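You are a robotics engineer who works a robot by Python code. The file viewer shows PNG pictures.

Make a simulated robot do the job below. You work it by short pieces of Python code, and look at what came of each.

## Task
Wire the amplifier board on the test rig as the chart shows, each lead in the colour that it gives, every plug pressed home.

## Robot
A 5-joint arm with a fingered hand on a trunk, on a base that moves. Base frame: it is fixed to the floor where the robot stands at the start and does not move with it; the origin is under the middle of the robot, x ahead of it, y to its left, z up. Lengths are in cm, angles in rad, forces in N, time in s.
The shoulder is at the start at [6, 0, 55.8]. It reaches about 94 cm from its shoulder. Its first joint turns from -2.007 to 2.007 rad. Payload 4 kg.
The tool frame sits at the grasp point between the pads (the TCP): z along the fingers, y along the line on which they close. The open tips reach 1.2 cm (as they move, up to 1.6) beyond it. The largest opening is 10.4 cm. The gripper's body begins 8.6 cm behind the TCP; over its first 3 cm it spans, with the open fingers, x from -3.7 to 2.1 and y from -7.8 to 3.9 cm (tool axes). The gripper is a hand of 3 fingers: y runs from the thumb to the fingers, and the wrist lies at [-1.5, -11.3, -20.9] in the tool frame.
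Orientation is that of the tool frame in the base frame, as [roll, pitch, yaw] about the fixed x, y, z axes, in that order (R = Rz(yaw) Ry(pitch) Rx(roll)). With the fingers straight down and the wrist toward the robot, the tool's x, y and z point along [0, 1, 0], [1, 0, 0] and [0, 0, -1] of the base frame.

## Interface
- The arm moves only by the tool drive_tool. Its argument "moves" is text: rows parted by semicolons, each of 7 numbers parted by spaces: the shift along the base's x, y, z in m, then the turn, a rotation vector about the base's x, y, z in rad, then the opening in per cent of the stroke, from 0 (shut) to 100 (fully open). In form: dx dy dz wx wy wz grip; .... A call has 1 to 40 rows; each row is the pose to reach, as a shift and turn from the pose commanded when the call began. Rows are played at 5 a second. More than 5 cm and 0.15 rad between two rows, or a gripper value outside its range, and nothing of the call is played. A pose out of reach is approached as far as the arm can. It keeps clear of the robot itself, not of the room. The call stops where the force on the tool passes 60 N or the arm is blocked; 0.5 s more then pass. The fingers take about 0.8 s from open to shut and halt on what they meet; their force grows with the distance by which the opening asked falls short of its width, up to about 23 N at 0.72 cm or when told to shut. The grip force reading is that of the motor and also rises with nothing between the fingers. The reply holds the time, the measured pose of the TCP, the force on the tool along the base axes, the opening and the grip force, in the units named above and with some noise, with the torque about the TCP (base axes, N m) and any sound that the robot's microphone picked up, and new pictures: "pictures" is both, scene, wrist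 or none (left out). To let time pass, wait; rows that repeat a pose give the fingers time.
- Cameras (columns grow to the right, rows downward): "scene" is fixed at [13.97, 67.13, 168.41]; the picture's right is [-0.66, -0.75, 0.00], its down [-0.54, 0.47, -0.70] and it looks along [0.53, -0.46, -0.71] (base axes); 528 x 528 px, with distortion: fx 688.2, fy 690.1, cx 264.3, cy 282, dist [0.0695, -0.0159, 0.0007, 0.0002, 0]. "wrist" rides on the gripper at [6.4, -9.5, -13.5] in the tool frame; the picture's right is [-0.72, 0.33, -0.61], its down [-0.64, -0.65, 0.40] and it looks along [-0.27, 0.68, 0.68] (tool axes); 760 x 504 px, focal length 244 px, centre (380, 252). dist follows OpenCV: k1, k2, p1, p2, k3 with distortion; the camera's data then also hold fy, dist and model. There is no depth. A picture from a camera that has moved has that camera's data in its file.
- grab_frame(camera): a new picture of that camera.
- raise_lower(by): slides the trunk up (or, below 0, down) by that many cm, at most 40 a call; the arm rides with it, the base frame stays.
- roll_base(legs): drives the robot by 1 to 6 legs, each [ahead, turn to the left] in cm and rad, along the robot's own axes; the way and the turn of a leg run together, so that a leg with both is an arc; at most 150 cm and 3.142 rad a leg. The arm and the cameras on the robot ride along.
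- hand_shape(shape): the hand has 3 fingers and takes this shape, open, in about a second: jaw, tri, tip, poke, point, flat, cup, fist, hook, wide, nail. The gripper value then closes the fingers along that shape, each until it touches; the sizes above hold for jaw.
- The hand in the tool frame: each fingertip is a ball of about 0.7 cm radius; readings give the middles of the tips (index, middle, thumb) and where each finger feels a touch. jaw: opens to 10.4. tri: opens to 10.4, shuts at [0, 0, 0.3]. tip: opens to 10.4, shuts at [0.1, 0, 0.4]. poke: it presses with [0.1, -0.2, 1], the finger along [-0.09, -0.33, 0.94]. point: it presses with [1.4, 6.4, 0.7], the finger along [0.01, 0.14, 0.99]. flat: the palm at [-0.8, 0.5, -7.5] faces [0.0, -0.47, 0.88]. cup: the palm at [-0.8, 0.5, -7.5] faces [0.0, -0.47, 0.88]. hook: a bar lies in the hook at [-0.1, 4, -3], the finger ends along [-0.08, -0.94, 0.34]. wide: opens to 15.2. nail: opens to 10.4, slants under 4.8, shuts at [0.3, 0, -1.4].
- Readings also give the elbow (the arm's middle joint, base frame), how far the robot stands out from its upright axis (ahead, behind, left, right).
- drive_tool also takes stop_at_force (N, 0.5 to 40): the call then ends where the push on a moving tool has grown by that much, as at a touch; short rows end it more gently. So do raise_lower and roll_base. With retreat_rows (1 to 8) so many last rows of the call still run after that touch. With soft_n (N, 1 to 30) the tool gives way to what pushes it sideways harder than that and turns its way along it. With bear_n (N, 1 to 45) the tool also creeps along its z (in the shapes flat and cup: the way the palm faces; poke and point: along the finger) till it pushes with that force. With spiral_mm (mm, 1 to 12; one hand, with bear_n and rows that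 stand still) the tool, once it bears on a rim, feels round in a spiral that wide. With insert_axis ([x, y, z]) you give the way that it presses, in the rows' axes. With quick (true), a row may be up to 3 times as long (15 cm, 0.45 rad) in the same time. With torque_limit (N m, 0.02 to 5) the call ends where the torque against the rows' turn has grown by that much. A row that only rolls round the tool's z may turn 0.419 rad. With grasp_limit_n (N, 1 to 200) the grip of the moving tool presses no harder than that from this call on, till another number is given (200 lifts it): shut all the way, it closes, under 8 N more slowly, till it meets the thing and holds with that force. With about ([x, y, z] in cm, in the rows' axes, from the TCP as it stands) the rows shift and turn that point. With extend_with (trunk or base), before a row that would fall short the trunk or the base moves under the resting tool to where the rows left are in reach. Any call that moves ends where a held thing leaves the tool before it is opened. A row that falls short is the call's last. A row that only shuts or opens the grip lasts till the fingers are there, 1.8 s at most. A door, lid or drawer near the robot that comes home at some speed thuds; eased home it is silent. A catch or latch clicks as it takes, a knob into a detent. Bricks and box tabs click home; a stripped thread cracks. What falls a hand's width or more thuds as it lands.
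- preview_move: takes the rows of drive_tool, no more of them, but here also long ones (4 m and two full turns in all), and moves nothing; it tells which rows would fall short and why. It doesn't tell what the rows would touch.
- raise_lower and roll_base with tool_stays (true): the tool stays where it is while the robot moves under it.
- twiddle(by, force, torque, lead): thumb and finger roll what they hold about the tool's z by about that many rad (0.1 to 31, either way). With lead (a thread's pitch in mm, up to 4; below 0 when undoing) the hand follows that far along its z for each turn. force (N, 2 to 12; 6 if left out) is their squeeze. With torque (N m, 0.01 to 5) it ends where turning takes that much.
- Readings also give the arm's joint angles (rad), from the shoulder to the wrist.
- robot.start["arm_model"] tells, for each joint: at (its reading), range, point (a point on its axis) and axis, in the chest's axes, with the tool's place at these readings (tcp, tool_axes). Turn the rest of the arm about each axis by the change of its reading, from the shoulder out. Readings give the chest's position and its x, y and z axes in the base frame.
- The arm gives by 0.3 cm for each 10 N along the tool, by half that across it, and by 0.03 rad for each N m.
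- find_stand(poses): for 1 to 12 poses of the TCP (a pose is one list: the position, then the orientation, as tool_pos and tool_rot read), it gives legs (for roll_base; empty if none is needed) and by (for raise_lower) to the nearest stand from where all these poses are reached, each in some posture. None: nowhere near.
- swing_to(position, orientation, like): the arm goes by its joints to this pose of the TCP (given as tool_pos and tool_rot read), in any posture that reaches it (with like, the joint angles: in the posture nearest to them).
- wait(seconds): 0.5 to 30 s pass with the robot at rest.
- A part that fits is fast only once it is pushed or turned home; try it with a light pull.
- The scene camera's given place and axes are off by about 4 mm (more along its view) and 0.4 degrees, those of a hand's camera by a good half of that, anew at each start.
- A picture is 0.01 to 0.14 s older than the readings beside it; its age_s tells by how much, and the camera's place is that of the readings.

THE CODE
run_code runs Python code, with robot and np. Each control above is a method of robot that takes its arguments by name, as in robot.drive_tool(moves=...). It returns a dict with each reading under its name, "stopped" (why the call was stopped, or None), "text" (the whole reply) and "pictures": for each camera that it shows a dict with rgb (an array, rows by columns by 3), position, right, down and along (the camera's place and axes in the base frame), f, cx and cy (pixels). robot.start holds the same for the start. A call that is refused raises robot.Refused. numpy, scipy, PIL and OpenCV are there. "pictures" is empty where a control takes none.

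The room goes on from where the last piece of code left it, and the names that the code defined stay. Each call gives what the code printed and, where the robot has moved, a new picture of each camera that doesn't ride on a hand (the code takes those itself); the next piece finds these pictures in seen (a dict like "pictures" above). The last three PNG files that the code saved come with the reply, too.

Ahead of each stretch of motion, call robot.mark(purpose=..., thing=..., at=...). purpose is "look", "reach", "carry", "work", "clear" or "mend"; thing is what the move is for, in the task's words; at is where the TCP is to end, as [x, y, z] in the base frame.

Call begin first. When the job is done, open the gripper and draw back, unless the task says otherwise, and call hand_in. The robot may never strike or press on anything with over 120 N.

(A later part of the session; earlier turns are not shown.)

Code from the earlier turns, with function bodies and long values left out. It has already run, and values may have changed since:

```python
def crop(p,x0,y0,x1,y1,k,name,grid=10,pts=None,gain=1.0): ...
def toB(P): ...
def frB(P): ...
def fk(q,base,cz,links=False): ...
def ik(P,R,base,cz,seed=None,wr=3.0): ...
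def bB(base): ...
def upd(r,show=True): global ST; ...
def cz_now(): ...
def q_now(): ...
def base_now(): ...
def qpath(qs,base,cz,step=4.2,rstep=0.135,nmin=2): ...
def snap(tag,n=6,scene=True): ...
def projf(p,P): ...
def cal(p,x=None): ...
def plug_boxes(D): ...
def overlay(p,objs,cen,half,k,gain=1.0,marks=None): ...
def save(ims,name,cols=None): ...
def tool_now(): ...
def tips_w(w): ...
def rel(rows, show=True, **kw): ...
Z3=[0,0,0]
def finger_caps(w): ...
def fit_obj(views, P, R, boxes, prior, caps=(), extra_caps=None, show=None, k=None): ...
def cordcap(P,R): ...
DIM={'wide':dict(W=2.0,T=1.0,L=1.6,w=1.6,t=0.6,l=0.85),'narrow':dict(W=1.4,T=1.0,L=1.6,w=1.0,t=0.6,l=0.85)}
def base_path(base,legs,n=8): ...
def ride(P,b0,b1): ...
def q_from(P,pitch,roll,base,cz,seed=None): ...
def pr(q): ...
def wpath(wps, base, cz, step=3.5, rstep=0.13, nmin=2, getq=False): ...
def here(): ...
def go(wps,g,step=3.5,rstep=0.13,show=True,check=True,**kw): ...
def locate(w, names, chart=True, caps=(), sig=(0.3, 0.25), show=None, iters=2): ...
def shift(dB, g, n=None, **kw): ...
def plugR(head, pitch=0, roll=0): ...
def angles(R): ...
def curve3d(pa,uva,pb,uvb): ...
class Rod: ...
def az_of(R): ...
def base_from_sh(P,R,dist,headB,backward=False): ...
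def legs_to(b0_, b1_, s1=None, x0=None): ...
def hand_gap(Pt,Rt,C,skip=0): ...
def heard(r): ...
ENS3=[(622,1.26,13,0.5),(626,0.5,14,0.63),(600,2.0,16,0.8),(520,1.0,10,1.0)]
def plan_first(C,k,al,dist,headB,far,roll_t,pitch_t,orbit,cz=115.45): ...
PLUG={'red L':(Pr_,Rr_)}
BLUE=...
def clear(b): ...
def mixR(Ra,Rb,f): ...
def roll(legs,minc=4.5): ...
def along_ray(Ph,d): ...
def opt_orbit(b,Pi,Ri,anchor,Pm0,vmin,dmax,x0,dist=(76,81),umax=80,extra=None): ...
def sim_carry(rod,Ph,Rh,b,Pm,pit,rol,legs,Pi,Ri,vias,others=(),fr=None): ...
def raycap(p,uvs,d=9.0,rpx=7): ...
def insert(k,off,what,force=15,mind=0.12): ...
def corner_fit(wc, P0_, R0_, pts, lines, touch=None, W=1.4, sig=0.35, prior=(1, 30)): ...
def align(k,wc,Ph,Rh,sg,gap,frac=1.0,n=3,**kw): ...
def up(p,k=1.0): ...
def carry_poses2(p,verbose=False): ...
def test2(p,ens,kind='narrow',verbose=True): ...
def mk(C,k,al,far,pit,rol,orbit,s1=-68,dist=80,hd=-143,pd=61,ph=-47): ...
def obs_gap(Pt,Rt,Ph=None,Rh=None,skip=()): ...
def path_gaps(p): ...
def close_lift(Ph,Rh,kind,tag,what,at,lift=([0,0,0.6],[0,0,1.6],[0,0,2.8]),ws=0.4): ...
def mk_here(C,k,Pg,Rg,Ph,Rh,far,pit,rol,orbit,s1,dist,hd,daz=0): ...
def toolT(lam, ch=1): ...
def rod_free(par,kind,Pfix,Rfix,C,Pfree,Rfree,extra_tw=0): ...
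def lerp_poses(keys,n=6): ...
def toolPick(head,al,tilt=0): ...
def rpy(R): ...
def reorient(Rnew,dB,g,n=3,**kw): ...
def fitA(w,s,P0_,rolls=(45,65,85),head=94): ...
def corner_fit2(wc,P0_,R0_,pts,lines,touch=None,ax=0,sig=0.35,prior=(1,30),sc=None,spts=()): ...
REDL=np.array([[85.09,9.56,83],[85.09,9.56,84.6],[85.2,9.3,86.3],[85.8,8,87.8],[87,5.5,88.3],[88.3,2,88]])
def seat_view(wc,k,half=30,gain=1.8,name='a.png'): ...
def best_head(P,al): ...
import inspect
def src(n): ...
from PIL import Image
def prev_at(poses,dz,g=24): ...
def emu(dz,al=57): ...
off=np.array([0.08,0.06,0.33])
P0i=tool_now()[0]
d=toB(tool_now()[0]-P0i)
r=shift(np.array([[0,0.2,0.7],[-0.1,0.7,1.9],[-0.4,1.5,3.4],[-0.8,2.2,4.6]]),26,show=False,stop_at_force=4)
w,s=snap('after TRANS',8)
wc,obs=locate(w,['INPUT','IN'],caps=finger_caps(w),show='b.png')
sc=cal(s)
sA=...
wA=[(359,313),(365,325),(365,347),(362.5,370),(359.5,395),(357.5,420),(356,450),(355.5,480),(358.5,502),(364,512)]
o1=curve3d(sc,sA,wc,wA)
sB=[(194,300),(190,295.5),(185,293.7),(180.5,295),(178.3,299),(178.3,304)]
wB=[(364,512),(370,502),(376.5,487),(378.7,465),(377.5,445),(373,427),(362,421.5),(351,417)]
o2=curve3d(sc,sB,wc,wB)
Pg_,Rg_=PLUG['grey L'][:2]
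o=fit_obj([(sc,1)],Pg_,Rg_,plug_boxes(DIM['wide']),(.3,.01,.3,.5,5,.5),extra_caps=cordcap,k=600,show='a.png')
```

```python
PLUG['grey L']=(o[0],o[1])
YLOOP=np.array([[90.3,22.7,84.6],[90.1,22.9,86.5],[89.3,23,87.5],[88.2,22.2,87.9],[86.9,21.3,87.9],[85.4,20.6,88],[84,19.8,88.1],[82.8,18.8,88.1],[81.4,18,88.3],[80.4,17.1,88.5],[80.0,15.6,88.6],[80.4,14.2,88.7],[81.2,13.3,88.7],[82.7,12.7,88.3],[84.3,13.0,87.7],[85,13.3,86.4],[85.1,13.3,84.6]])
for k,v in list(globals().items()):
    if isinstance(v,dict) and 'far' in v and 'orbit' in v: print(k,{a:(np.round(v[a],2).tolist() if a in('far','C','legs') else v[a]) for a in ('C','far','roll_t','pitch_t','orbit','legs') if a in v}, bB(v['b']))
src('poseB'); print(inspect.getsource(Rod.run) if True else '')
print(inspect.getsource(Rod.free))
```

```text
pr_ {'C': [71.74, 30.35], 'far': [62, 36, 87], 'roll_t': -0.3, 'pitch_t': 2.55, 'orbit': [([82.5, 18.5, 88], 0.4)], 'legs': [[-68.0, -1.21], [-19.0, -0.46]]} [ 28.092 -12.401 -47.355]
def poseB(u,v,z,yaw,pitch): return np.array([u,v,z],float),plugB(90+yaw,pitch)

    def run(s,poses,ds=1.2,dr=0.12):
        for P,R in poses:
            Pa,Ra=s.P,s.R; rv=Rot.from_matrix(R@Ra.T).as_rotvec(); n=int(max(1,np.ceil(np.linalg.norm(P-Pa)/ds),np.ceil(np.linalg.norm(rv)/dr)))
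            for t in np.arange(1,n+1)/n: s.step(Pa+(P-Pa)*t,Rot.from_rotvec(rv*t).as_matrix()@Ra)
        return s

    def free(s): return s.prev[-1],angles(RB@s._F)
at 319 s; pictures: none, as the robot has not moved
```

```python
import time
cz=cz_now(); print(cz)
def mkg(far,pit,rol,orbit,al=57,s1=-75,dist=83,hd=-135,pd=60,ph=-42,C=(74.2,19.0),x0=(-1.26,-35,-0.55)):
    p=plan_first(C,'IN',al,pd,ph,far,rol,pit,orbit,cz=cz); p['pre']=[(far,pit,rol)]
    p['bb']=base_from_sh(p['Pi'],p['Ri'],dist,hd); p['legs']=legs_to(p['b'],p['bb'],s1,list(x0)); return p
p=mkg([60.6,46.5,89],2.42,-0.45,[([83.5,21.5,92],0.7),([85,18.2,91],1.0)])
print(az_of(p['Ri']),ik(p['Pi'],p['Ri'],p['bb'],cz),clear(p['bb']),clear(p['b']),p['legs'])
t=time.time(); out=test2(p,ENS3,'wide'); print(time.time()-t); print(path_gaps(p))
```

```text
120.32
(np.float64(-35.86196546757365), np.float64(42.05380906354449)) (array([-1.73 ,  1.465,  0.705,  0.135, -0.823]), np.float64(4.443332255939294e-08), array([-0.002,  0.001, -0.002])) [ 11.756 110.743   9.926  92.477] [19.687 15.111 74.869  3.693] [[-75, np.float64(-1.0463970520573114)], [np.float64(-30.997426625135414), np.float64(-0.5767591522974148)]]
!! unreachable [61.957 43.726 88.484] [-1.955  1.238  1.025  0.117 -0.286] 0.27279814199988345
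!! unreachable [61.156 45.364 88.788] [-1.955  1.288  0.899  0.217 -0.383] 2.936597982838364
!! unreachable [60.6 46.5 89. ] [-1.955  1.331  0.797  0.292 -0.45 ] 6.4560566728990825
!! unreachable [61.829 43.987 88.532] [-1.955  1.245  1.006  0.133 -0.301] 0.5071789042198946
!! unreachable [61.108 45.462 88.807] [-1.955  1.291  0.891  0.223 -0.388] 3.188449597331061
!! unreachable [60.6 46.5 89. ] [-1.955  1.331  0.797  0.292 -0.45 ] 6.456056672899122
!! unreachable [61.722 44.207 88.573] [-1.955  1.251  0.99   0.146 -0.314] 0.7598535322844944
!! unreachable [61.067 45.546 88.822] [-1.955  1.294  0.884  0.228 -0.393] 3.4094741545338785
!! unreachable [60.6 46.5 89. ] [-1.955  1.331  0.797  0.292 -0.45 ] 6.456056672899123
!! unreachable [61.631 44.393 88.608] [-1.955  1.257  0.976  0.157 -0.325] 1.0147550049147684
!! unreachable [61.032 45.618 88.836] [-1.955  1.297  0.877  0.233 -0.398] 3.6044886915872882
!! unreachable [60.6 46.5 89. ] [-1.955  1.331  0.797  0.292 -0.45 ] 6.456056672899128
!! unreachable [62.233 43.162 88.379] [-1.955  1.223  1.064  0.085 -0.252] 0.012709902456164273
!! unreachable [61.552 44.553 88.638] [-1.955  1.262  0.964  0.166 -0.335] 1.2631971291896464
!! unreachable [61.001 45.679 88.847] [-1.955  1.299  0.872  0.237 -0.401] 3.7774924269222896
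!! unreachable [60.6 46.5 89. ] [-1.955  1.331  0.797  0.292 -0.45 ] 6.456056672899135
!! unreachable [62.111 43.411 88.425] [-1.955  1.23   1.047  0.099 -0.267] 0.08597835428753094
!! unreachable [61.484 44.692 88.664] [-1.955  1.266  0.953  0.175 -0.343] 1.5006892799566276
!! unreachable [60.975 45.733 88.857] [-1.955  1.301  0.867  0.241 -0.405] 3.9317853397806903
!! unreachable [60.6 46.5 89. ] [-1.955  1.331  0.797  0.292 -0.45 ] 6.456056672899077
!! unreachable [60.6 46.5 89. ] [-1.955  1.331  0.797  0.292 -0.45 ] 6.456056672899135
pick base [ 32.457 -24.516 -42.   ] [-1.57  1.28  1.82 -1.08  1.2 ] end [  24.873   70.465 -135.   ] [-1.73  1.47  0.7   0.13 -0.82] clear [11.756 15.111  9.926  3.693] tool path [[70.6, 49.9], [78.4, 52.0], [86.5, 51.3], [89.6, 46.4], [91.8, 41.0], [92.9, 35.3]] far q1 -1.95
    [72.7 26.7 80.9] [-86.  25.   2.] | [76.9 30.5 81. ] [146.  30.  -6.] | [75.2 28.8 80.7] [68. 14.  3.] mid [75.8 18.7 87.4]
    [71.9 26.2 80.9] [-85.  25.   1.] | [76.9 31.  81. ] [144.  30.  -5.] | [75.3 29.4 80.7] [67. 16.  1.] mid [75.9 19.3 87.5]
    [71.7 25.9 80.9] [-85.  21.  10.] | [76.5 30.9 80.9] [148.  25.  -5.] | [75.  29.2 80.8] [70. 12. 16.] mid [75.8 18.8 87.2]
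    [71.6 25.8 80.8] [-85.  20.   2.] | [76.7 30.9 80.9] [148.  21.  -7.] | [75.2 29.2 80.6] [71.  9.  2.] mid [75.7 18.7 86.6]
15.521450757980347
!! unreachable [61.957 43.726 88.484] [-1.955  1.238  1.025  0.117 -0.286] 0.27279814199988345
!! unreachable [61.156 45.364 88.788] [-1.955  1.288  0.899  0.217 -0.383] 2.936597982838364
!! unreachable [60.6 46.5 89. ] [-1.955  1.331  0.797  0.292 -0.45 ] 6.4560566728990825
!! unreachable [61.829 43.987 88.532] [-1.955  1.245  1.006  0.133 -0.301] 0.5071789042198946
!! unreachable [61.108 45.462 88.807] [-1.955  1.291  0.891  0.223 -0.388] 3.188449597331061
!! unreachable [60.6 46.5 89. ] [-1.955  1.331  0.797  0.292 -0.45 ] 6.456056672899122
!! unreachable [61.722 44.207 88.573] [-1.955  1.251  0.99   0.146 -0.314] 0.7598535322844944
!! unreachable [61.067 45.546 88.822] [-1.955  1.294  0.884  0.228 -0.393] 3.4094741545338785
!! unreachable [60.6 46.5 89. ] [-1.955  1.331  0.797  0.292 -0.45 ] 6.456056672899123
!! unreachable [61.631 44.393 88.608] [-1.955  1.257  0.976  0.157 -0.325] 1.0147550049147684
!! unreachable [61.032 45.618 88.836] [-1.955  1.297  0.877  0.233 -0.398] 3.6044886915872882
!! unreachable [60.6 46.5 89. ] [-1.955  1.331  0.797  0.292 -0.45 ] 6.456056672899128
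!! unreachable [62.233 43.162 88.379] [-1.955  1.223  1.064  0.085 -0.252] 0.012709902456164273
!! unreachable [61.552 44.553 88.638] [-1.955  1.262  0.964  0.166 -0.335] 1.2631971291896464
!! unreachable [61.001 45.679 88.847] [-1.955  1.299  0.872  0.237 -0.401] 3.7774924269222896
!! unreachable [60.6 46.5 89. ] [-1.955  1.331  0.797  0.292 -0.45 ] 6.456056672899135
!! unreachable [62.111 43.411 88.425] [-1.955  1.23   1.047  0.099 -0.267] 0.08597835428753094
!! unreachable [61.484 44.692 88.664] [-1.955  1.266  0.953  0.175 -0.343] 1.5006892799566276
!! unreachable [60.975 45.733 88.857] [-1.955  1.301  0.867  0.241 -0.405] 3.9317853397806903
!! unreachable [60.6 46.5 89. ] [-1.955  1.331  0.797  0.292 -0.45 ] 6.456056672899077
{'printer': -0.8, 'label': 1.2, 'trafo': 1.1, 'spare': 2.4, 'caps': 8.2, 'sink': 11.9, 'inputb': 3.9}
at 319 s; pictures: none, as the robot has not moved
```

```python
import io,contextlib,os
print(os.cpu_count())
def geo(far,pit,rol,**kw):
    with contextlib.redirect_stdout(io.StringIO()) as f:
        p=mkg(far,pit,rol,[],**kw); q=q_from(frB(far),pit,rol,p['b'],cz)
    bp=base_path(p['b'],p['legs'],5)
    print(far,kw,'q1',q[0].round(2),'legs',np.round(p['legs'],2).tolist(),'clear',np.min([clear(x) for x in bp],0).min().round(1),[toB(ride(frB(far),p['b'],x))[:2].round().astype(int).tolist() for x in bp[1:]], '!!' if '!!' in f.getvalue() else '')
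for ph in (-42,-34):
  for hd in (-145,-135):
    for s1 in (-55,-75):
        geo([62,41,90],2.42,-0.45,pd=56,ph=ph,dist=80,hd=hd,s1=s1)
```

```text
2
[62, 41, 90] {'pd': 56, 'ph': -42, 'dist': 80, 'hd': -145, 's1': -55} q1 -1.95 legs [[-55.0, -0.7], [-48.04, -1.1]] clear 5.1 [[63, 45], [64, 48], [66, 51], [68, 54], [71, 57], [75, 52], [79, 47], [82, 41], [83, 34], [83, 28]] !!
[62, 41, 90] {'pd': 56, 'ph': -42, 'dist': 80, 'hd': -145, 's1': -75} q1 -1.95 legs [[-75.0, -1.06], [-26.21, -0.73]] clear 5.1 [[65, 45], [68, 48], [72, 51], [77, 53], [81, 53], [83, 48], [84, 43], [85, 38], [84, 33], [83, 28]] !!
[62, 41, 90] {'pd': 56, 'ph': -42, 'dist': 80, 'hd': -135, 's1': -55} q1 -1.95 legs [[-55.0, -0.77], [-46.26, -0.86]] clear 5.1 [[64, 44], [66, 47], [68, 49], [71, 51], [74, 53], [78, 51], [81, 49], [84, 46], [87, 42], [88, 39]] !!
[62, 41, 90] {'pd': 56, 'ph': -42, 'dist': 80, 'hd': -135, 's1': -75} q1 -1.95 legs [[-75.0, -1.09], [-25.58, -0.53]] clear 5.1 [[65, 45], [69, 48], [73, 50], [78, 51], [83, 52], [84, 49], [86, 47], [87, 44], [88, 41], [88, 39]] !!
[62, 41, 90] {'pd': 56, 'ph': -34, 'dist': 80, 'hd': -145, 's1': -55} q1 -1.84 legs [[-55.0, -0.88], [-51.17, -1.05]] clear 4.7 [[64, 42], [66, 43], [69, 43], [71, 43], [74, 42], [76, 38], [78, 34], [79, 29], [78, 24], [77, 20]] 
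[62, 41, 90] {'pd': 56, 'ph': -34, 'dist': 80, 'hd': -145, 's1': -75} q1 -1.84 legs [[-75.0, -1.26], [-30.28, -0.68]] clear 4.7 [[66, 42], [69, 42], [73, 41], [76, 40], [79, 37], [80, 34], [80, 30], [79, 26], [79, 23], [77, 20]] 
[62, 41, 90] {'pd': 56, 'ph': -34, 'dist': 80, 'hd': -135, 's1': -55} q1 -1.84 legs [[-55.0, -0.96], [-49.21, -0.8]] clear 4.7 [[65, 42], [68, 42], [71, 41], [74, 40], [77, 38], [79, 37], [81, 36], [82, 34], [83, 32], [84, 30]] 
[62, 41, 90] {'pd': 56, 'ph': -34, 'dist': 80, 'hd': -135, 's1': -75} q1 -1.84 legs [[-75.0, -1.3], [-29.4, -0.47]] clear 4.7 [[66, 42], [70, 41], [74, 40], [78, 38], [80, 35], [81, 34], [82, 33], [83, 32], [84, 31], [84, 30]]
at 319 s; pictures: none, as the robot has not moved
```

```python
VIA=[([85,24,91],0.7),([85.1,18.6,90.8],1.0)]
def run1(far,pit,rol,via=VIA,ens=ENS3[:1],**kw):
    with contextlib.redirect_stdout(io.StringIO()) as f:
        p=mkg(far,pit,rol,via,**kw)
    print(far,pit,rol,kw); out=test2(p,ens,'wide',verbose=False); return p,out
base_kw=dict(pd=54,ph=-34,dist=80,hd=-135,s1=-75)
for far in ([62,41,90],[62,38,89],[64,43,89],[60,38,90],[63,35,89]):
    p,out=run1(far,2.42,-0.45,**base_kw)
```

```text
[62, 41, 90] 2.42 -0.45 {'pd': 54, 'ph': -34, 'dist': 80, 'hd': -135, 's1': -75}
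    [72.8 24.  81. ] [-78.  29.   2.] | [74.4 21.1 81.5] [ 146.   34. -101.] | [74.1 20.2 80.7] [79. 16. -7.] mid [77.4 12.2 88.2]
[62, 38, 89] 2.42 -0.45 {'pd': 54, 'ph': -34, 'dist': 80, 'hd': -135, 's1': -75}
    [72.8 20.3 80.9] [-78.  25.   2.] | [73.  18.3 81.6] [ 122.   88. -114.] | [73.9 16.5 81.1] [100.  13. -58.] mid [79.9  9.7 88.2]
[64, 43, 89] 2.42 -0.45 {'pd': 54, 'ph': -34, 'dist': 80, 'hd': -135, 's1': -75}
    [74.  25.  80.9] [-81.  25.   2.] | [75.5 21.2 81.3] [ 133.   21. -105.] | [75.1 20.5 80.8] [ 72.  14. -13.] mid [77.3 12.3 88.3]
[60, 38, 90] 2.42 -0.45 {'pd': 54, 'ph': -34, 'dist': 80, 'hd': -135, 's1': -75}
    [71.6 21.4 81. ] [-74.  29.   2.] | [72.1 19.9 81.6] [-151.   80.  -21.] | [73.  18.1 80.9] [ 94.  18. -17.] mid [78.3 11.  88.4]
[63, 35, 89] 2.42 -0.45 {'pd': 54, 'ph': -34, 'dist': 80, 'hd': -135, 's1': -75}
    [73.3 17.  80.9] [-79.  25.   2.] | [73.6 15.2 81.6] [-100.   83.    5.] | [74.4 13.1 81.1] [120.  10. -87.] mid [82.4  8.4 87.8]
at 319 s; pictures: none, as the robot has not moved
```

```python
rng=np.random.default_rng(1)
def cand(x):
    far=[x['fu'],x['fv'],x['fz']]
    via=[([x['vu'],x['vv'],max(91,x['fz'])],x['f']),([85.1,18.6,90.8],1.0)]
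    with contextlib.redirect_stdout(io.StringIO()) as f:
        p=mkg(far,x['pit'],x['rol'],via,pd=x['pd'],ph=x['ph'],dist=x['dist'],hd=x['hd'],s1=x['s1'])
        q=q_from(frB(far),x['pit'],x['rol'],p['b'],cz)
        if '!!' in f.getvalue() or q[0]<-1.9: return None
        bp=base_path(p['b'],p['legs'],5)
        if np.min([clear(y) for y in bp])<4.6 or p['legs'][1][0]>-8: return None
        T=np.array([toB(ride(frB(far),p['b'],y))[:2] for y in bp]); p['T']=T
        if T[:,0].max()>89 or T[:,1].max()>50 or T[-1,1]<25 or T[-1,1]>38 or T[-1,0]<81: return None
        if ik(p['Pi'],p['Ri'],p['bb'],cz)[0][0]<-1.88: return None
        g=path_gaps(p)
        if '!!' in f.getvalue() or min(g.values())<1.4: return None
    p['x']=x; p['g']=g; return p
def samp():
    U=rng.uniform
    return dict(fu=U(57,66),fv=U(40,48),fz=U(88,91.5),pit=U(2.2,2.6),rol=U(-0.7,0.5),ph=U(-40,-27),pd=U(49,57),hd=U(-144,-128),s1=U(-88,-50),dist=U(77,82),vu=U(83,88),vv=U(23,28),f=U(0.3,0.9))
def simp(p,par):
    with contextlib.redirect_stdout(io.StringIO()): rod=test2(p,[par],'wide',verbose=False)[0]
    tr=rod.tr; return np.r_[tr[-1],np.nanmax(tr[:,4]),np.abs(tr[:,5]).max(),tr[:,0].max()]
CANDS=[]; t=time.time(); n=0
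while time.time()-t<100:
    n+=1; p=cand(samp())
    if p is None: continue
    p['res']=[simp(p,ENS3[0])]; CANDS.append(p)
    print(len(CANDS)-1,{k:round(v,1) for k,v in p['x'].items() if k in('fu','fv','fz','pit','rol')},p['T'][[3,6,10]].round().astype(int).tolist(),p['res'][0].round().astype(int))
print(n)
```

```text
0 {'fu': 57.6, 'fv': 45.1, 'fz': 91.0, 'pit': 2.4, 'rol': -0.4} [[72, 42], [81, 34], [86, 28]] [  74   30   81  168   53 -176   69  178   74]
1 {'fu': 59.8, 'fv': 44.6, 'fz': 91.4, 'pit': 2.5, 'rol': 0.2} [[74, 41], [82, 34], [88, 35]] [ 72  23  81  87  16   0  51 115  74]
2 {'fu': 58.7, 'fv': 43.1, 'fz': 88.8, 'pit': 2.5, 'rol': -0.2} [[73, 36], [79, 27], [84, 28]] [ 74  23  81  77  15  -1  50 179  74]
3 {'fu': 64.0, 'fv': 42.0, 'fz': 88.3, 'pit': 2.6, 'rol': -0.1} [[77, 33], [80, 23], [83, 25]] [ 75  19  81  81   8 -59  33 180  76]
4 {'fu': 63.7, 'fv': 42.9, 'fz': 88.3, 'pit': 2.3, 'rol': -0.3} [[73, 41], [79, 35], [81, 31]] [ 75  19  81  83  14 -34  47 123  75]
5 {'fu': 65.8, 'fv': 42.9, 'fz': 88.9, 'pit': 2.2, 'rol': -0.2} [[77, 37], [81, 29], [84, 29]] [ 74  16  81  99  10 -67  87 161  76]
6 {'fu': 62.4, 'fv': 45.1, 'fz': 89.5, 'pit': 2.6, 'rol': 0.3} [[77, 36], [82, 26], [85, 27]] [ 74  22  81  77  15  -2  56 178  75]
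7 {'fu': 62.7, 'fv': 42.8, 'fz': 90.8, 'pit': 2.3, 'rol': -0.1} [[76, 35], [80, 25], [82, 26]] [ 74  20  81  84  17  -6  60 147  74]
8 {'fu': 58.4, 'fv': 40.2, 'fz': 91.0, 'pit': 2.3, 'rol': -0.1} [[70, 38], [77, 33], [84, 37]] [ 71  18  81 106  19  -3  85 117  74]
97
at 319 s; pictures: none, as the robot has not moved
```

```python
print(CANDS[1]['x'],CANDS[1]['g'])
def cost(res):
    c=0
    for r_ in res:
        c+=max(0,r_[0]-73.3)**2*2+(max(0,abs(r_[3]-86)-5)/6)**2+(r_[5]/12)**2+(max(0,r_[6]-40)/12)**2+(max(0,r_[7]-30)/50)**2+max(0,r_[8]-75.3)**2*2
    return c/len(res)
SIG=dict(fu=1.5,fv=1.5,fz=0.7,pit=0.08,rol=0.2,ph=1.5,pd=1.5,hd=2,s1=6,dist=1,vu=1,vv=1,f=0.15)
best=CANDS[1]; best['c']=cost(best['res']); print(best['c'])
def search(T):
    global best
    t=time.time()
    while time.time()-t<T:
        x={k:v+rng.normal()*SIG[k] for k,v in best['x'].items()}; x['ph']=min(x['ph'],-27); x['f']=float(np.clip(x['f'],0.2,1)); x['pit']=min(x['pit'],2.65); x['dist']=min(x['dist'],82.5)
        p=cand(x)
        if p is None: continue
        p['res']=[simp(p,ENS3[0])]; p['c']=cost(p['res']); CANDS.append(p)
        print(len(CANDS)-1,round(p['c'],1),{k:round(v,1) for k,v in p['x'].items() if k in('fu','fv','fz','pit','rol')},p['T'][[3,6,10]].round().astype(int).tolist(),p['res'][0].round().astype(int))
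        if p['c']<best['c']: best=p
search(170)
```

```text
{'fu': 59.81743072937944, 'fv': 44.61359773002361, 'fz': 91.40091491466914, 'pit': 2.509865653969493, 'rol': 0.24936073780736634, 'ph': -30.129509492985463, 'pd': 53.77590184419005, 'hd': -129.3169238852654, 's1': -61.79405409301093, 'dist': 79.50178215368436, 'vu': 83.38541904250269, 'vv': 25.44224613542762, 'f': 0.4276985972042006} {'printer': 2.7, 'label': 3.4, 'trafo': 2.7, 'spare': 4.5, 'caps': 5.9, 'sink': 8.7, 'inputb': 4.1}
3.7345060697970607
9 70.5 {'fu': 60.9, 'fv': 44.4, 'fz': 90.8, 'pit': 2.4, 'rol': 0.3} [[75, 40], [81, 33], [87, 36]] [ 70  12  81 139  26  -5  71  13  74]
10 6.7 {'fu': 61.7, 'fv': 45.7, 'fz': 90.4, 'pit': 2.6, 'rol': 0.4} [[75, 41], [83, 34], [88, 32]] [ 74  23  81  75  15  -1  50 138  74]
11 7.6 {'fu': 61.7, 'fv': 44.8, 'fz': 92.6, 'pit': 2.5, 'rol': 0.1} [[76, 39], [82, 32], [88, 35]] [ 74  24  81  75  15  -1  50 152  74]
12 3.1 {'fu': 57.0, 'fv': 46.3, 'fz': 90.5, 'pit': 2.5, 'rol': 0.2} [[72, 42], [81, 34], [87, 30]] [ 71  24  81  93  16   1  52 101  74]
13 5.4 {'fu': 58.1, 'fv': 44.5, 'fz': 89.7, 'pit': 2.4, 'rol': -0.0} [[73, 40], [80, 31], [84, 31]] [ 72  23  81  86  15   0  50 138  74]
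14 3.6 {'fu': 58.2, 'fv': 46.3, 'fz': 90.6, 'pit': 2.6, 'rol': 0.0} [[72, 44], [81, 36], [86, 31]] [ 73  26  81  79  15   1  46 120  74]
15 4.3 {'fu': 58.8, 'fv': 46.2, 'fz': 90.3, 'pit': 2.5, 'rol': 0.2} [[75, 39], [82, 29], [87, 26]] [ 72  24  81  84  15   0  51 123  74]
16 3.4 {'fu': 57.1, 'fv': 46.3, 'fz': 90.3, 'pit': 2.4, 'rol': 0.3} [[73, 42], [82, 32], [86, 29]] [71 23 81 97 16  1 50 95 74]
17 6.1 {'fu': 57.7, 'fv': 45.0, 'fz': 90.3, 'pit': 2.6, 'rol': 0.0} [[73, 40], [81, 31], [86, 29]] [ 73  25  81  82  15   1  46 151  74]
18 55.2 {'fu': 56.9, 'fv': 47.3, 'fz': 90.3, 'pit': 2.5, 'rol': 0.1} [[74, 42], [83, 32], [87, 29]] [ 72  28  82 104  63  80  66 101  74]
19 2.7 {'fu': 58.8, 'fv': 47.7, 'fz': 91.0, 'pit': 2.4, 'rol': 0.4} [[74, 43], [83, 35], [89, 34]] [71 23 81 95 16  0 49 94 74]
20 255.3 {'fu': 55.2, 'fv': 47.0, 'fz': 90.8, 'pit': 2.3, 'rol': 0.6} [[72, 44], [81, 36], [87, 34]] [ 66  18  82 175  46  90  47  90  74]
21 93.7 {'fu': 60.0, 'fv': 44.9, 'fz': 90.9, 'pit': 2.4, 'rol': 0.7} [[73, 40], [80, 32], [84, 32]] [ 69  11  81 149  27  -3  56   4  74]
22 5.0 {'fu': 59.0, 'fv': 45.7, 'fz': 90.8, 'pit': 2.5, 'rol': 0.4} [[74, 39], [81, 31], [87, 31]] [ 72  22  81  91  16  -1  52 130  74]
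23 4.3 {'fu': 60.0, 'fv': 46.8, 'fz': 90.4, 'pit': 2.6, 'rol': 0.2} [[74, 43], [82, 35], [87, 34]] [ 73  24  81  80  15   0  49 126  74]
24 267.3 {'fu': 60.1, 'fv': 46.2, 'fz': 91.9, 'pit': 2.5, 'rol': 0.9} [[73, 43], [81, 37], [87, 38]] [ 66  16  82 180  51  81  52  82  74]
25 2.3 {'fu': 58.4, 'fv': 47.2, 'fz': 90.9, 'pit': 2.4, 'rol': 0.3} [[74, 42], [83, 33], [89, 34]] [71 25 81 91 16  1 48 98 74]
26 4.1 {'fu': 57.9, 'fv': 46.6, 'fz': 90.5, 'pit': 2.5, 'rol': -0.3} [[73, 42], [82, 34], [88, 31]] [ 73  27  81  83  16   5  56 104  74]
27 46.4 {'fu': 58.6, 'fv': 47.1, 'fz': 92.1, 'pit': 2.5, 'rol': 0.2} [[73, 44], [82, 37], [88, 34]] [73 28 82 98 62 74 67 99 74]
28 10.2 {'fu': 60.4, 'fv': 46.5, 'fz': 91.5, 'pit': 2.6, 'rol': 0.3} [[74, 41], [81, 33], [86, 33]] [ 74  25  81  74  15   0  48 172  74]
29 2.8 {'fu': 58.0, 'fv': 46.7, 'fz': 90.7, 'pit': 2.4, 'rol': 0.0} [[72, 42], [81, 36], [88, 35]] [72 26 81 89 16  2 52 95 74]
30 4.1 {'fu': 57.8, 'fv': 45.2, 'fz': 92.1, 'pit': 2.4, 'rol': 0.3} [[73, 39], [81, 32], [88, 35]] [ 71  24  81  93  16   1  50 120  74]
at 319 s; pictures: none, as the robot has not moved
```

```python
print(CANDS[25]['x']); print(CANDS[29]['x']); print(CANDS[14]['x'])
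xc=dict(fu=58.8,fv=46.0,fz=90.3,pit=2.47,rol=0.0,ph=-29.5,pd=53.5,hd=-130,s1=-64,dist=79.5,vu=84.3,vv=25.2,f=0.5)
p=cand(xc); print(p is not None)
if p is not None:
    print(p['g'],p['T'].round().astype(int).tolist()); out=test2(p,ENS3,'wide')
    for rod in out: print(np.nanmax(rod.tr[:,4]).round(),np.abs(rod.tr[:,5]).max().round(),rod.tr[:,0].max().round(1))
```

```text
{'fu': 58.40489913315697, 'fv': 47.167953103681086, 'fz': 90.93349555926699, 'pit': 2.4396193028995135, 'rol': 0.2864879239438101, 'ph': -27.203728467517635, 'pd': 51.8069539961234, 'hd': -128.9390980532872, 's1': -57.068435910210304, 'dist': 78.78796847251898, 'vu': 82.5788274455018, 'vv': 23.947979890760557, 'f': 0.6494154222568901}
{'fu': 57.955027219942615, 'fv': 46.74520497966333, 'fz': 90.72231889319396, 'pit': 2.419475022487715, 'rol': 0.004893768692483091, 'ph': -27, 'pd': 51.89444107580838, 'hd': -128.8000121742637, 's1': -50.459385942756015, 'dist': 79.91665801821944, 'vu': 83.94635193733532, 'vv': 25.826814454108003, 'f': 0.7216065106539236}
{'fu': 58.240500608189976, 'fv': 46.32218705399197, 'fz': 90.61904147641273, 'pit': 2.5921245205041417, 'rol': 0.013405481552283022, 'ph': -28.369734984427833, 'pd': 50.99068443789188, 'hd': -133.94415245427317, 's1': -60.0767720170138, 'dist': 78.69959452254321, 'vu': 82.49173188281291, 'vv': 23.96905519282799, 'f': 0.2097202546151241}
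True
{'printer': 2.5, 'label': 2.1, 'trafo': 1.6, 'spare': 3.5, 'caps': 6.0, 'sink': 9.0, 'inputb': 4.1} [[59, 46], [64, 46], [70, 45], [74, 42], [78, 38], [81, 34], [83, 34], [84, 34], [86, 35], [87, 34], [89, 34]]
pick base [ 36.038 -20.741 -29.5  ] [-1.35  1.27  2.01 -1.26  1.2 ] end [  27.323   68.768 -130.   ] [-1.64  1.32  1.01 -0.03 -0.82] clear [ 9.582 16.399  8.056  5.455] tool path [[67.8, 45.2], [75.7, 40.9], [81.2, 33.8], [83.7, 34.3], [86.3, 34.5], [88.8, 34.2]] far q1 -1.82
    [70.3 27.9 80.9] [-74.  22.  -0.] | [72.8 25.9 81.3] [155.  23. -57.] | [72.  24.9 80.7] [85. 15.  1.] mid [75.8 15.7 87.5]
    [69.9 27.5 80.8] [-75.  22.  -0.] | [72.1 25.6 81.3] [160.  22. -69.] | [71.6 24.6 80.7] [89. 16.  0.] mid [75.8 15.6 87.6]
    [69.4 27.2 80.8] [-75.  20.   0.] | [72.  26.2 81.2] [160.  21. -41.] | [71.4 25.  80.6] [91. 12.  2.] mid [75.8 15.6 87.1]
    [69.4 27.1 80.8] [-76.  18.  -0.] | [72.1 26.1 81.2] [160.  16. -61.] | [71.7 25.1 80.6] [92. 11.  0.] mid [75.8 15.5 86.8]
47.0 96.0 74.2
50.0 95.0 74.2
40.0 94.0 74.2
38.0 95.0 74.2
at 319 s; pictures: none, as the robot has not moved
```

```python
PG,RG=PLUG['grey L']; b=base_now(); cz=cz_now()
AL=np.radians(57); Rg=toolPick(np.radians(86),AL)
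Pg=PG+RG[:,1]*0.5-RG[:,2]*0.12-Rg@np.array([0.05,0.1,0.35]); print(toB(Pg))
bb=base_from_sh(Pg,Rg,53.5,-30.5); print(bB(bb),clear(bb))
qh=ik(Pg+[0,0,11],Rg,bb,cz)[0]; print(qh)
Pq,Rq=fk(qh,b,cz); print(toB(Pq))
for s1 in (25,35,45,55):
    lg=legs_to(b,bb,s1,[0.5,60,1.1]); bp=base_path(b,lg,6)
    g=[obs_gap(*fk(qh,x,cz)) for x in bp]
    print(s1,np.round(lg,2).tolist(),np.min([clear(x) for x in bp],0),[toB(fk(qh,x,cz)[0])[:2].round().astype(int).tolist() for x in bp[::2]],round(min(min(x.values()) for x in g),1),min(hand_gap(*fk(qh,x,cz),C_)[0] for x in bp for C_ in (YLOOP,REDL,BLUE)))
qa=ik(*tool_now(),b,cz,seed=q_now())[0]
ps=qpath([qa,qh],b,cz); print(len(ps),[toB(x[0]).round().astype(int).tolist() for x in ps[::2]]); print([round(min(obs_gap(*x).values()),1) for x in ps],[hand_gap(*x,YLOOP)[0] for x in [tool_now()]+ps[:8]])
```

```text
[75.043 18.117 81.147]
[ 34.056 -18.828 -30.5  ] [20.771 18.496 69.002  8.   ]
[-1.301  0.924  2.239 -1.142  1.198]
[64.654 30.703 92.147]
25 [[25.0, 0.03], [81.95, 1.59]] [ 7.519 18.496  4.235  8.   ] [[65, 31], [61, 24], [56, 17], [52, 11], [61, 9], [69, 12], [75, 18]] 9.7 4.2
35 [[35.0, 0.19], [70.87, 1.43]] [ 7.519 18.496  4.235  8.   ] [[65, 31], [61, 23], [58, 15], [56, 7], [64, 8], [71, 11], [75, 18]] 9.7 4.2
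45 [[45.0, 0.35], [59.8, 1.27]] [ 7.519 18.496  4.235  8.   ] [[65, 31], [62, 22], [60, 13], [60, 4], [67, 7], [72, 11], [75, 18]] 9.7 4.2
55 [[55.0, 0.52], [48.74, 1.11]] [ 7.519 18.496  4.235  8.   ] [[65, 31], [63, 21], [62, 12], [64, 2], [70, 6], [73, 11], [75, 18]] 9.7 4.2
21 [[89, 26, 89], [87, 26, 88], [85, 26, 88], [82, 26, 87], [80, 27, 87], [77, 27, 87], [74, 28, 88], [71, 29, 89], [68, 30, 90], [66, 30, 91], [65, 31, 92]]
[1.6, 1.4, 1.4, 1.1, 1.3, 2.2, 2.5, 2.3, 2.2, 2.5, 3.4, 4.5, 5.7, 7.2, 8.6, 9.8, 10.0, 10.3, 10.6, 10.9, 11.1] [np.float64(2.1), np.float64(1.9), np.float64(1.7), np.float64(1.7), np.float64(2.0), np.float64(2.7), np.float64(3.5), np.float64(4.2), np.float64(4.9)]
at 319 s; pictures: none, as the robot has not moved
```

```python
robot.mark(purpose='reach',thing='left plug of the grey lead',at=[float(x) for x in Pg])
W=[(frB([83,27.5,91.8]),2.17,-0.25),(Pq,)+pr(qh)]
ps=wpath([here()]+W,b,cz); print(len(ps),[round(min(obs_gap(*x).values()),1) for x in ps[:10]],min(hand_gap(*x,YLOOP)[0] for x in ps))
r=go(W,[26,31],show=False); print(ST['force'],heard(r))
lg=legs_to(base_now(),bb,55,[0.5,50,1.1]); roll(lg,minc=3.8)
w,s=snap('over grey',8); print(toB(tool_now()[0]),ST['width'])
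o=fit_obj([(cal(w),1),(cal(s),0.7)],PG,RG,plug_boxes(DIM['wide']),(.3,.1,.3,2,5,2),caps=finger_caps(w),extra_caps=cordcap,k=600,show='a.png'); print(toB(o[0]),angles(o[1]),o[4])
Image.fromarray(up(w,1.5)).save('b.png')
```

```text
20 [2.0, 2.5, 3.2, 3.9, 4.6, 5.4, 6.2, 7.3, 7.3, 7.5] 2.4
rows 20 stopped None off target (bench) [0.073 0.075 0.104] [-0.22  -0.157 -0.031]
[0.8, -0.3, -0.8] []
None base [ 34.62  -17.656 -30.493] planned [ 34.056 -18.828 -30.5  ] 3.21 None []
[75.658 19.297 92.271] 3.21
[75.151 18.525 80.402] [84.93  -1.538 -3.489] [7.1, 8.1]
at 329 s; pictures: scene, a.png, b.png
```

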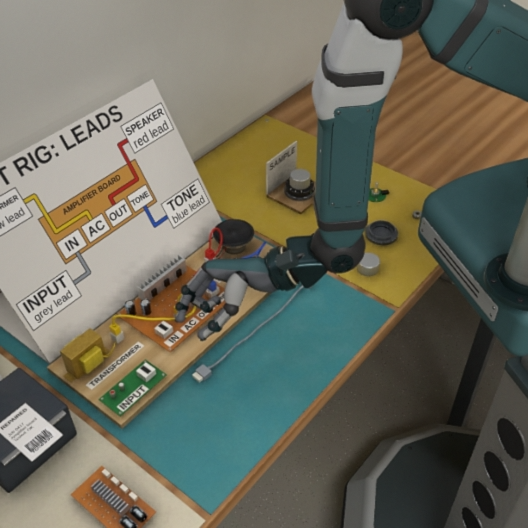

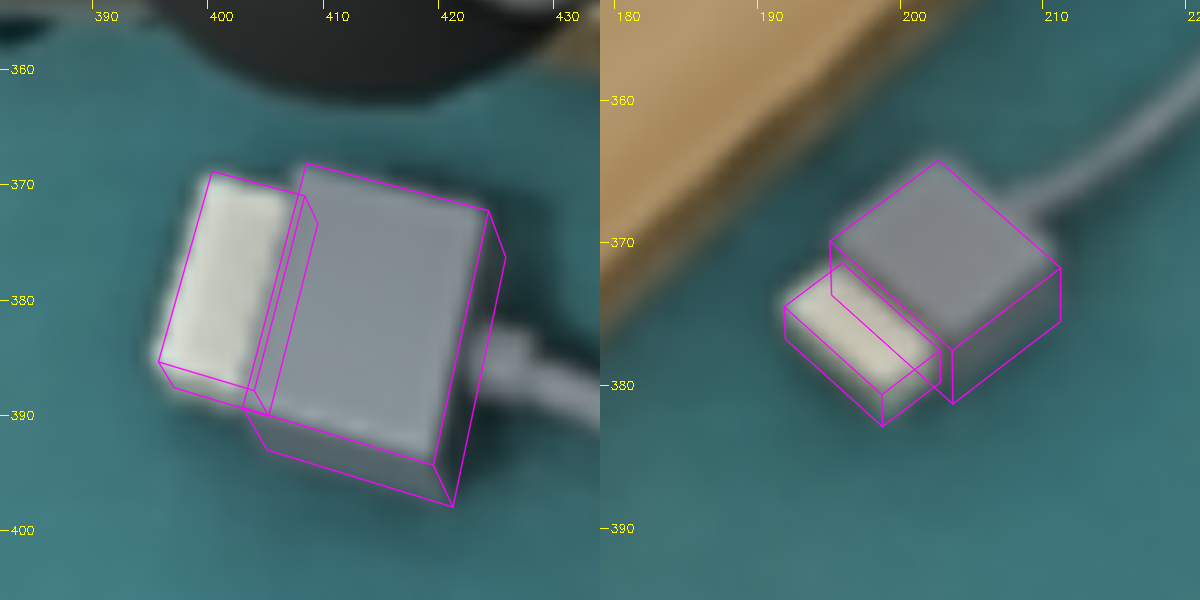

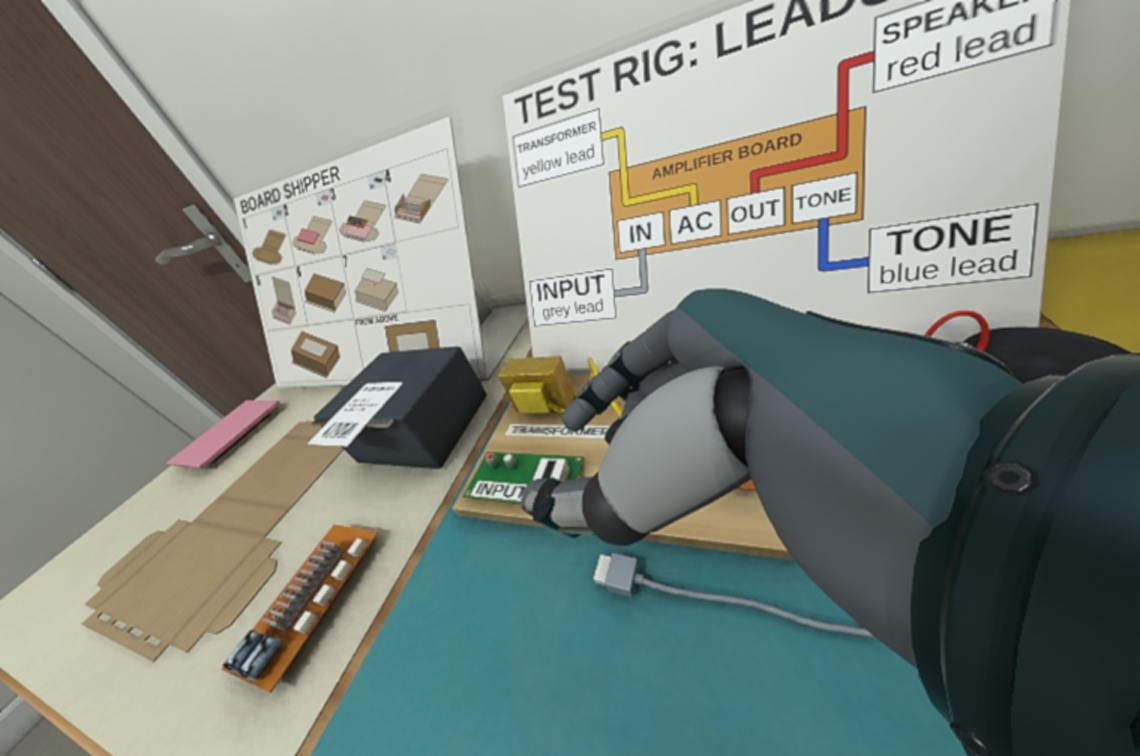

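```python
PG,RG=o[0]+[0,0,80.5-o[0][2]]*np.array([0,0,1.]),plugR(np.radians(84.8))
wc=cal(w); b=base_now(); cz=cz_now()
edge=np.array([frB([77.9,v,81.25]) for v in (12,15,18,21,24,27)]); e2=edge-[0,0,1.25]
crop(w,300,320,520,410,5,'a.png',grid=20,gain=1.3,pts=projf(wc,np.vstack([edge,e2])))
hh=best_head(Pg,AL); Rg=toolPick(hh,AL); print(np.degrees(hh))
Pg=PG+RG[:,1]*0.5-RG[:,2]*0.12-Rg@np.array([0.05,0.0,0.35]); Pg[2]=81.37; Pg=Pg+frB([-0.37,0,0]); print(toB(Pg))
qg=ik(Pg,Rg,b,cz)[0]
W=[(Pg+frB([-0.7,0.3,6.5]),)+pr(qg),(Pg+frB([-0.05,0,1.7]),)+pr(qg)]
ps=wpath([here()]+W,b,cz); print([hand_gap(*x,YLOOP)[0] for x in ps],[hand_gap(*x,BLUE)[0] for x in ps])
if min(hand_gap(*x,C_)[0] for x in ps for C_ in (YLOOP,BLUE))>0.3:
    r=go(W,31,show=False)
    w,s=snap('hover grey',8)
    o=fit_obj([(cal(w),1),(cal(s),0.7)],PG,RG,plug_boxes(DIM['wide']),(.2,.05,.2,1,3,1),caps=finger_caps(w),extra_caps=cordcap,k=600); print(toB(o[0]),angles(o[1]),o[4])
    ob=[(o[0],o[1],plug_boxes(DIM['wide']),(255,0,255))]
    T=tips_w(w); print([toB(x).round(2) for x in T])
    save([overlay(cal(w),ob,o[0],45,600/90,marks=np.vstack([T,edge])),overlay(cal(s),ob,o[0],25,12,marks=np.vstack([T,edge]))],'b.png')
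```

```text
85.50636219780358
[74.745 18.086 81.37 ]
[np.float64(2.8), np.float64(2.1), np.float64(2.8)] [np.float64(6.4), np.float64(6.2), np.float64(6.8)]
rows 3 stopped None off target (bench) [-0.046 -0.151  0.146] [ 0.083 -0.258 -0.041]
[75.135 18.602 80.533] [85.956 -1.052 -1.176] [8.5, 7.8]
[array([76.96, 18.07, 83.05]), array([73.9 , 13.54, 84.95]), array([72.2 , 18.33, 83.11])]
at 331 s; pictures: scene, a.png, b.png
```

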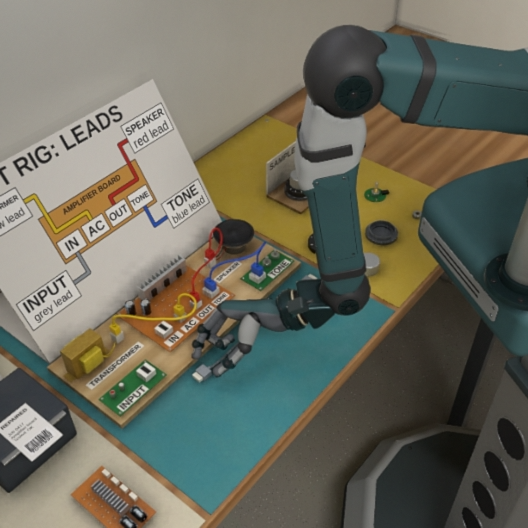

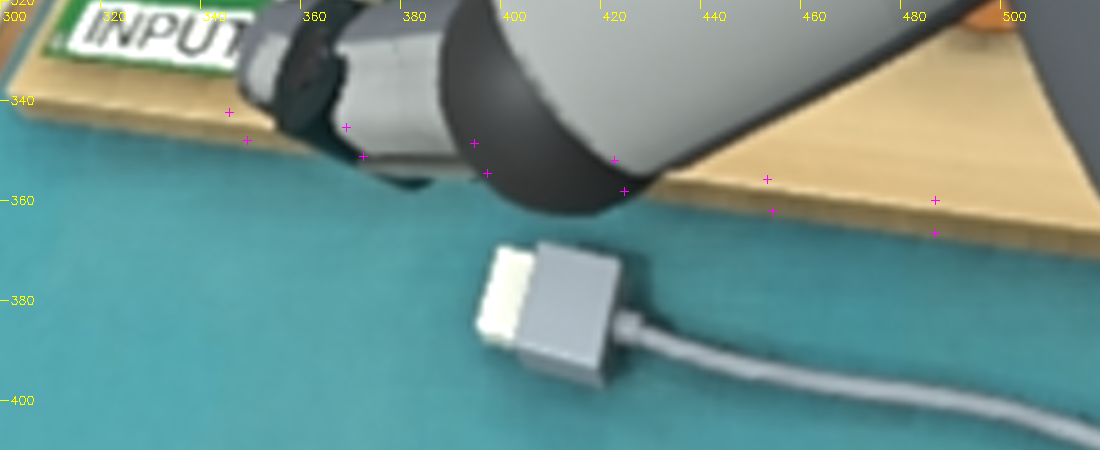

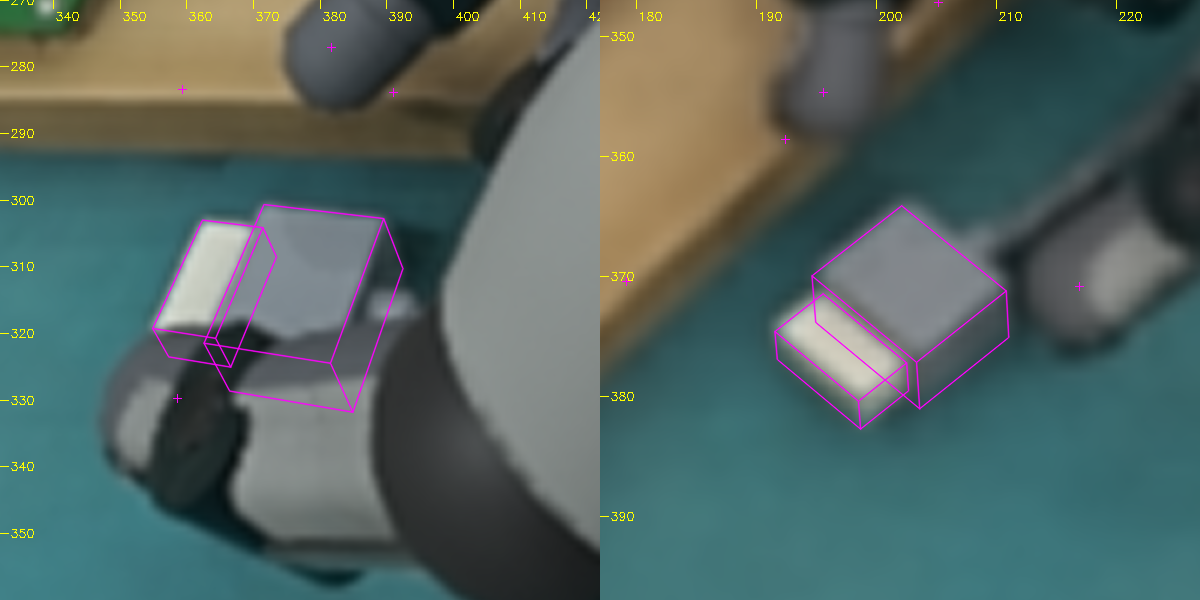

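```python
PG,RG=o[0]+[0,0,80.5-o[0][2]]*np.array([0,0,1.]),plugR(np.radians(85.3))
P,R=tool_now(); pB=toB(P); print(pB)
dz=81.33-pB[2]
r=shift(np.array([[0.02,0.12,dz*0.45],[0.02,0.2,dz*0.8],[0.02,0.2,dz],[0.02,0.2,dz]]),31,show=False,stop_at_force=3); print(r['stopped'],toB(tool_now()[0]),ST['force'],ST.get('touch'))
if not r['stopped']:
    r=rel([(Z3,Z3,0)],show=False,grasp_limit_n=1.5); print(ST['width'],ST['gripper_force'],ST.get('touch'),ST['force'],ST['fingertips'])
w,s=snap('light grey',8); P,R=tool_now()
o=fit_obj([(cal(w),1),(cal(s),0.7)],PG+frB([-0.3,0,0]),RG,plug_boxes(DIM['wide']),(.3,.1,.2,3,5,4),caps=finger_caps(w),extra_caps=cordcap,k=600,show='a.png')
P_,R_=o[0],o[1]; print(toB(P_),angles(R_),o[4],toB(P))
for t in (ST['fingertips'][0],ST['fingertips'][2]): print('tip',(R_.T@(P+R@np.array(t)-P_)).round(2), toB(P+R@np.array(t)))
```

```text
[74.649 17.935 83.216]
stopped in row 4: the force on the tool changed by as much as was asked; the commanded pose now lies on the row's line, as far along as the tool got [74.596 18.216 81.331] [-1.8, 0.7, 2.6] [[-0.26, 3.2, -0.08], [-0.86, 3.34, -2.97], None]
[75.04  18.55  80.454] [86.216 -1.144 -0.134] [7.3, 13.8] [74.596 18.216 81.331]
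tip [-1.79  0.71  0.01] [76.827 18.425 81.169]
tip [ 2.89  0.78 -0.12] [72.148 18.601 81.226]
at 332 s; pictures: scene, a.png
```

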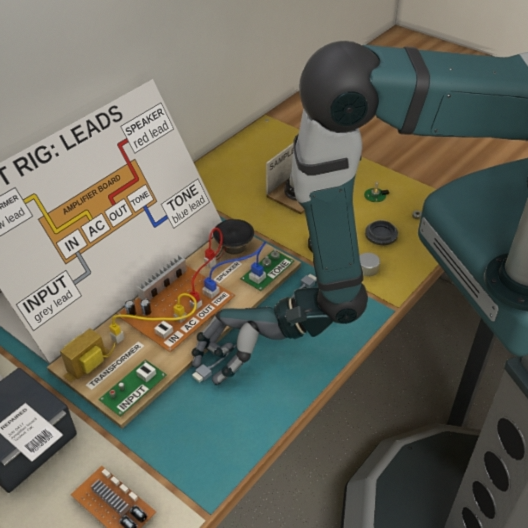

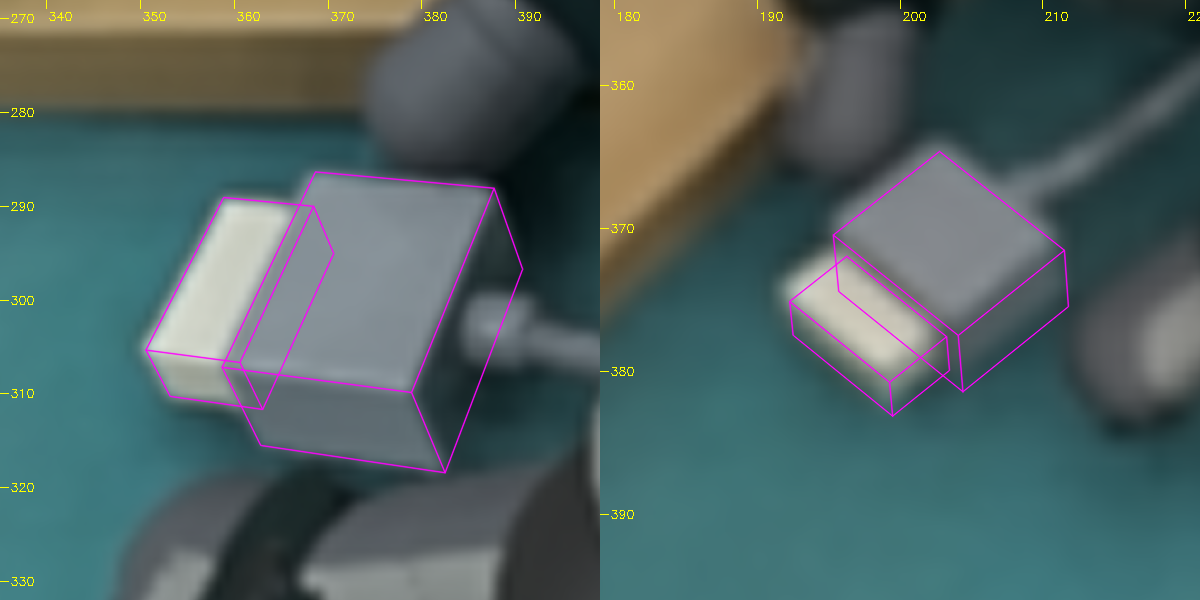

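```python
robot.mark(purpose='reach',thing='left plug of the grey lead (drawn off the rig for a low pinch)',at=[float(x) for x in tool_now()[0]+frB([-0.8,0,-0.3])])
r=shift(np.array([[-0.15,-0.08,0],[-0.4,-0.08,0],[-0.65,-0.08,0],[-0.8,-0.08,-0.03],[-0.8,-0.08,-0.05]]),0,show=False,grasp_limit_n=1.5); print(r['stopped'],toB(tool_now()[0]),ST['width'],ST['gripper_force'],ST['force'],ST.get('touch'),ST['fingertips'])
w,s=snap('light grey2',8); P,R=tool_now()
o=fit_obj([(cal(w),1),(cal(s),0.7)],frB([toB(P)[0]+0.1,18.55,80.5]),plugR(np.radians(90)),plug_boxes(DIM['wide']),(.3,.1,.3,3,8,4),caps=finger_caps(w),extra_caps=cordcap,k=600,show='a.png')
P_,R_=o[0],o[1]; print(toB(P_),angles(R_),o[4],toB(P))
for t in (ST['fingertips'][0],ST['fingertips'][2]): print('tip',(R_.T@(P+R@np.array(t)-P_)).round(2), toB(P+R@np.array(t)))
```

```text
None [73.882 18.128 81.382] 1.67 2.1 [0.3, -2.0, 2.2] [[-0.01, 1.02, 0.35], None, [0.02, -0.84, 0.3]] [[-0.06, 1.62, 0.48], [-0.86, -0.41, -4.91], [-0.02, -1.63, 0.27]]
[73.956 18.628 80.518] [87.173 -1.16  -0.982] [6.8, 8.5] [73.882 18.128 81.382]
tip [-1.59  0.53 -0.14] [75.523 18.395 81.076]
tip [ 1.66  0.73 -0.25] [72.27  18.447 81.215]
at 334 s; pictures: scene, a.png
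```

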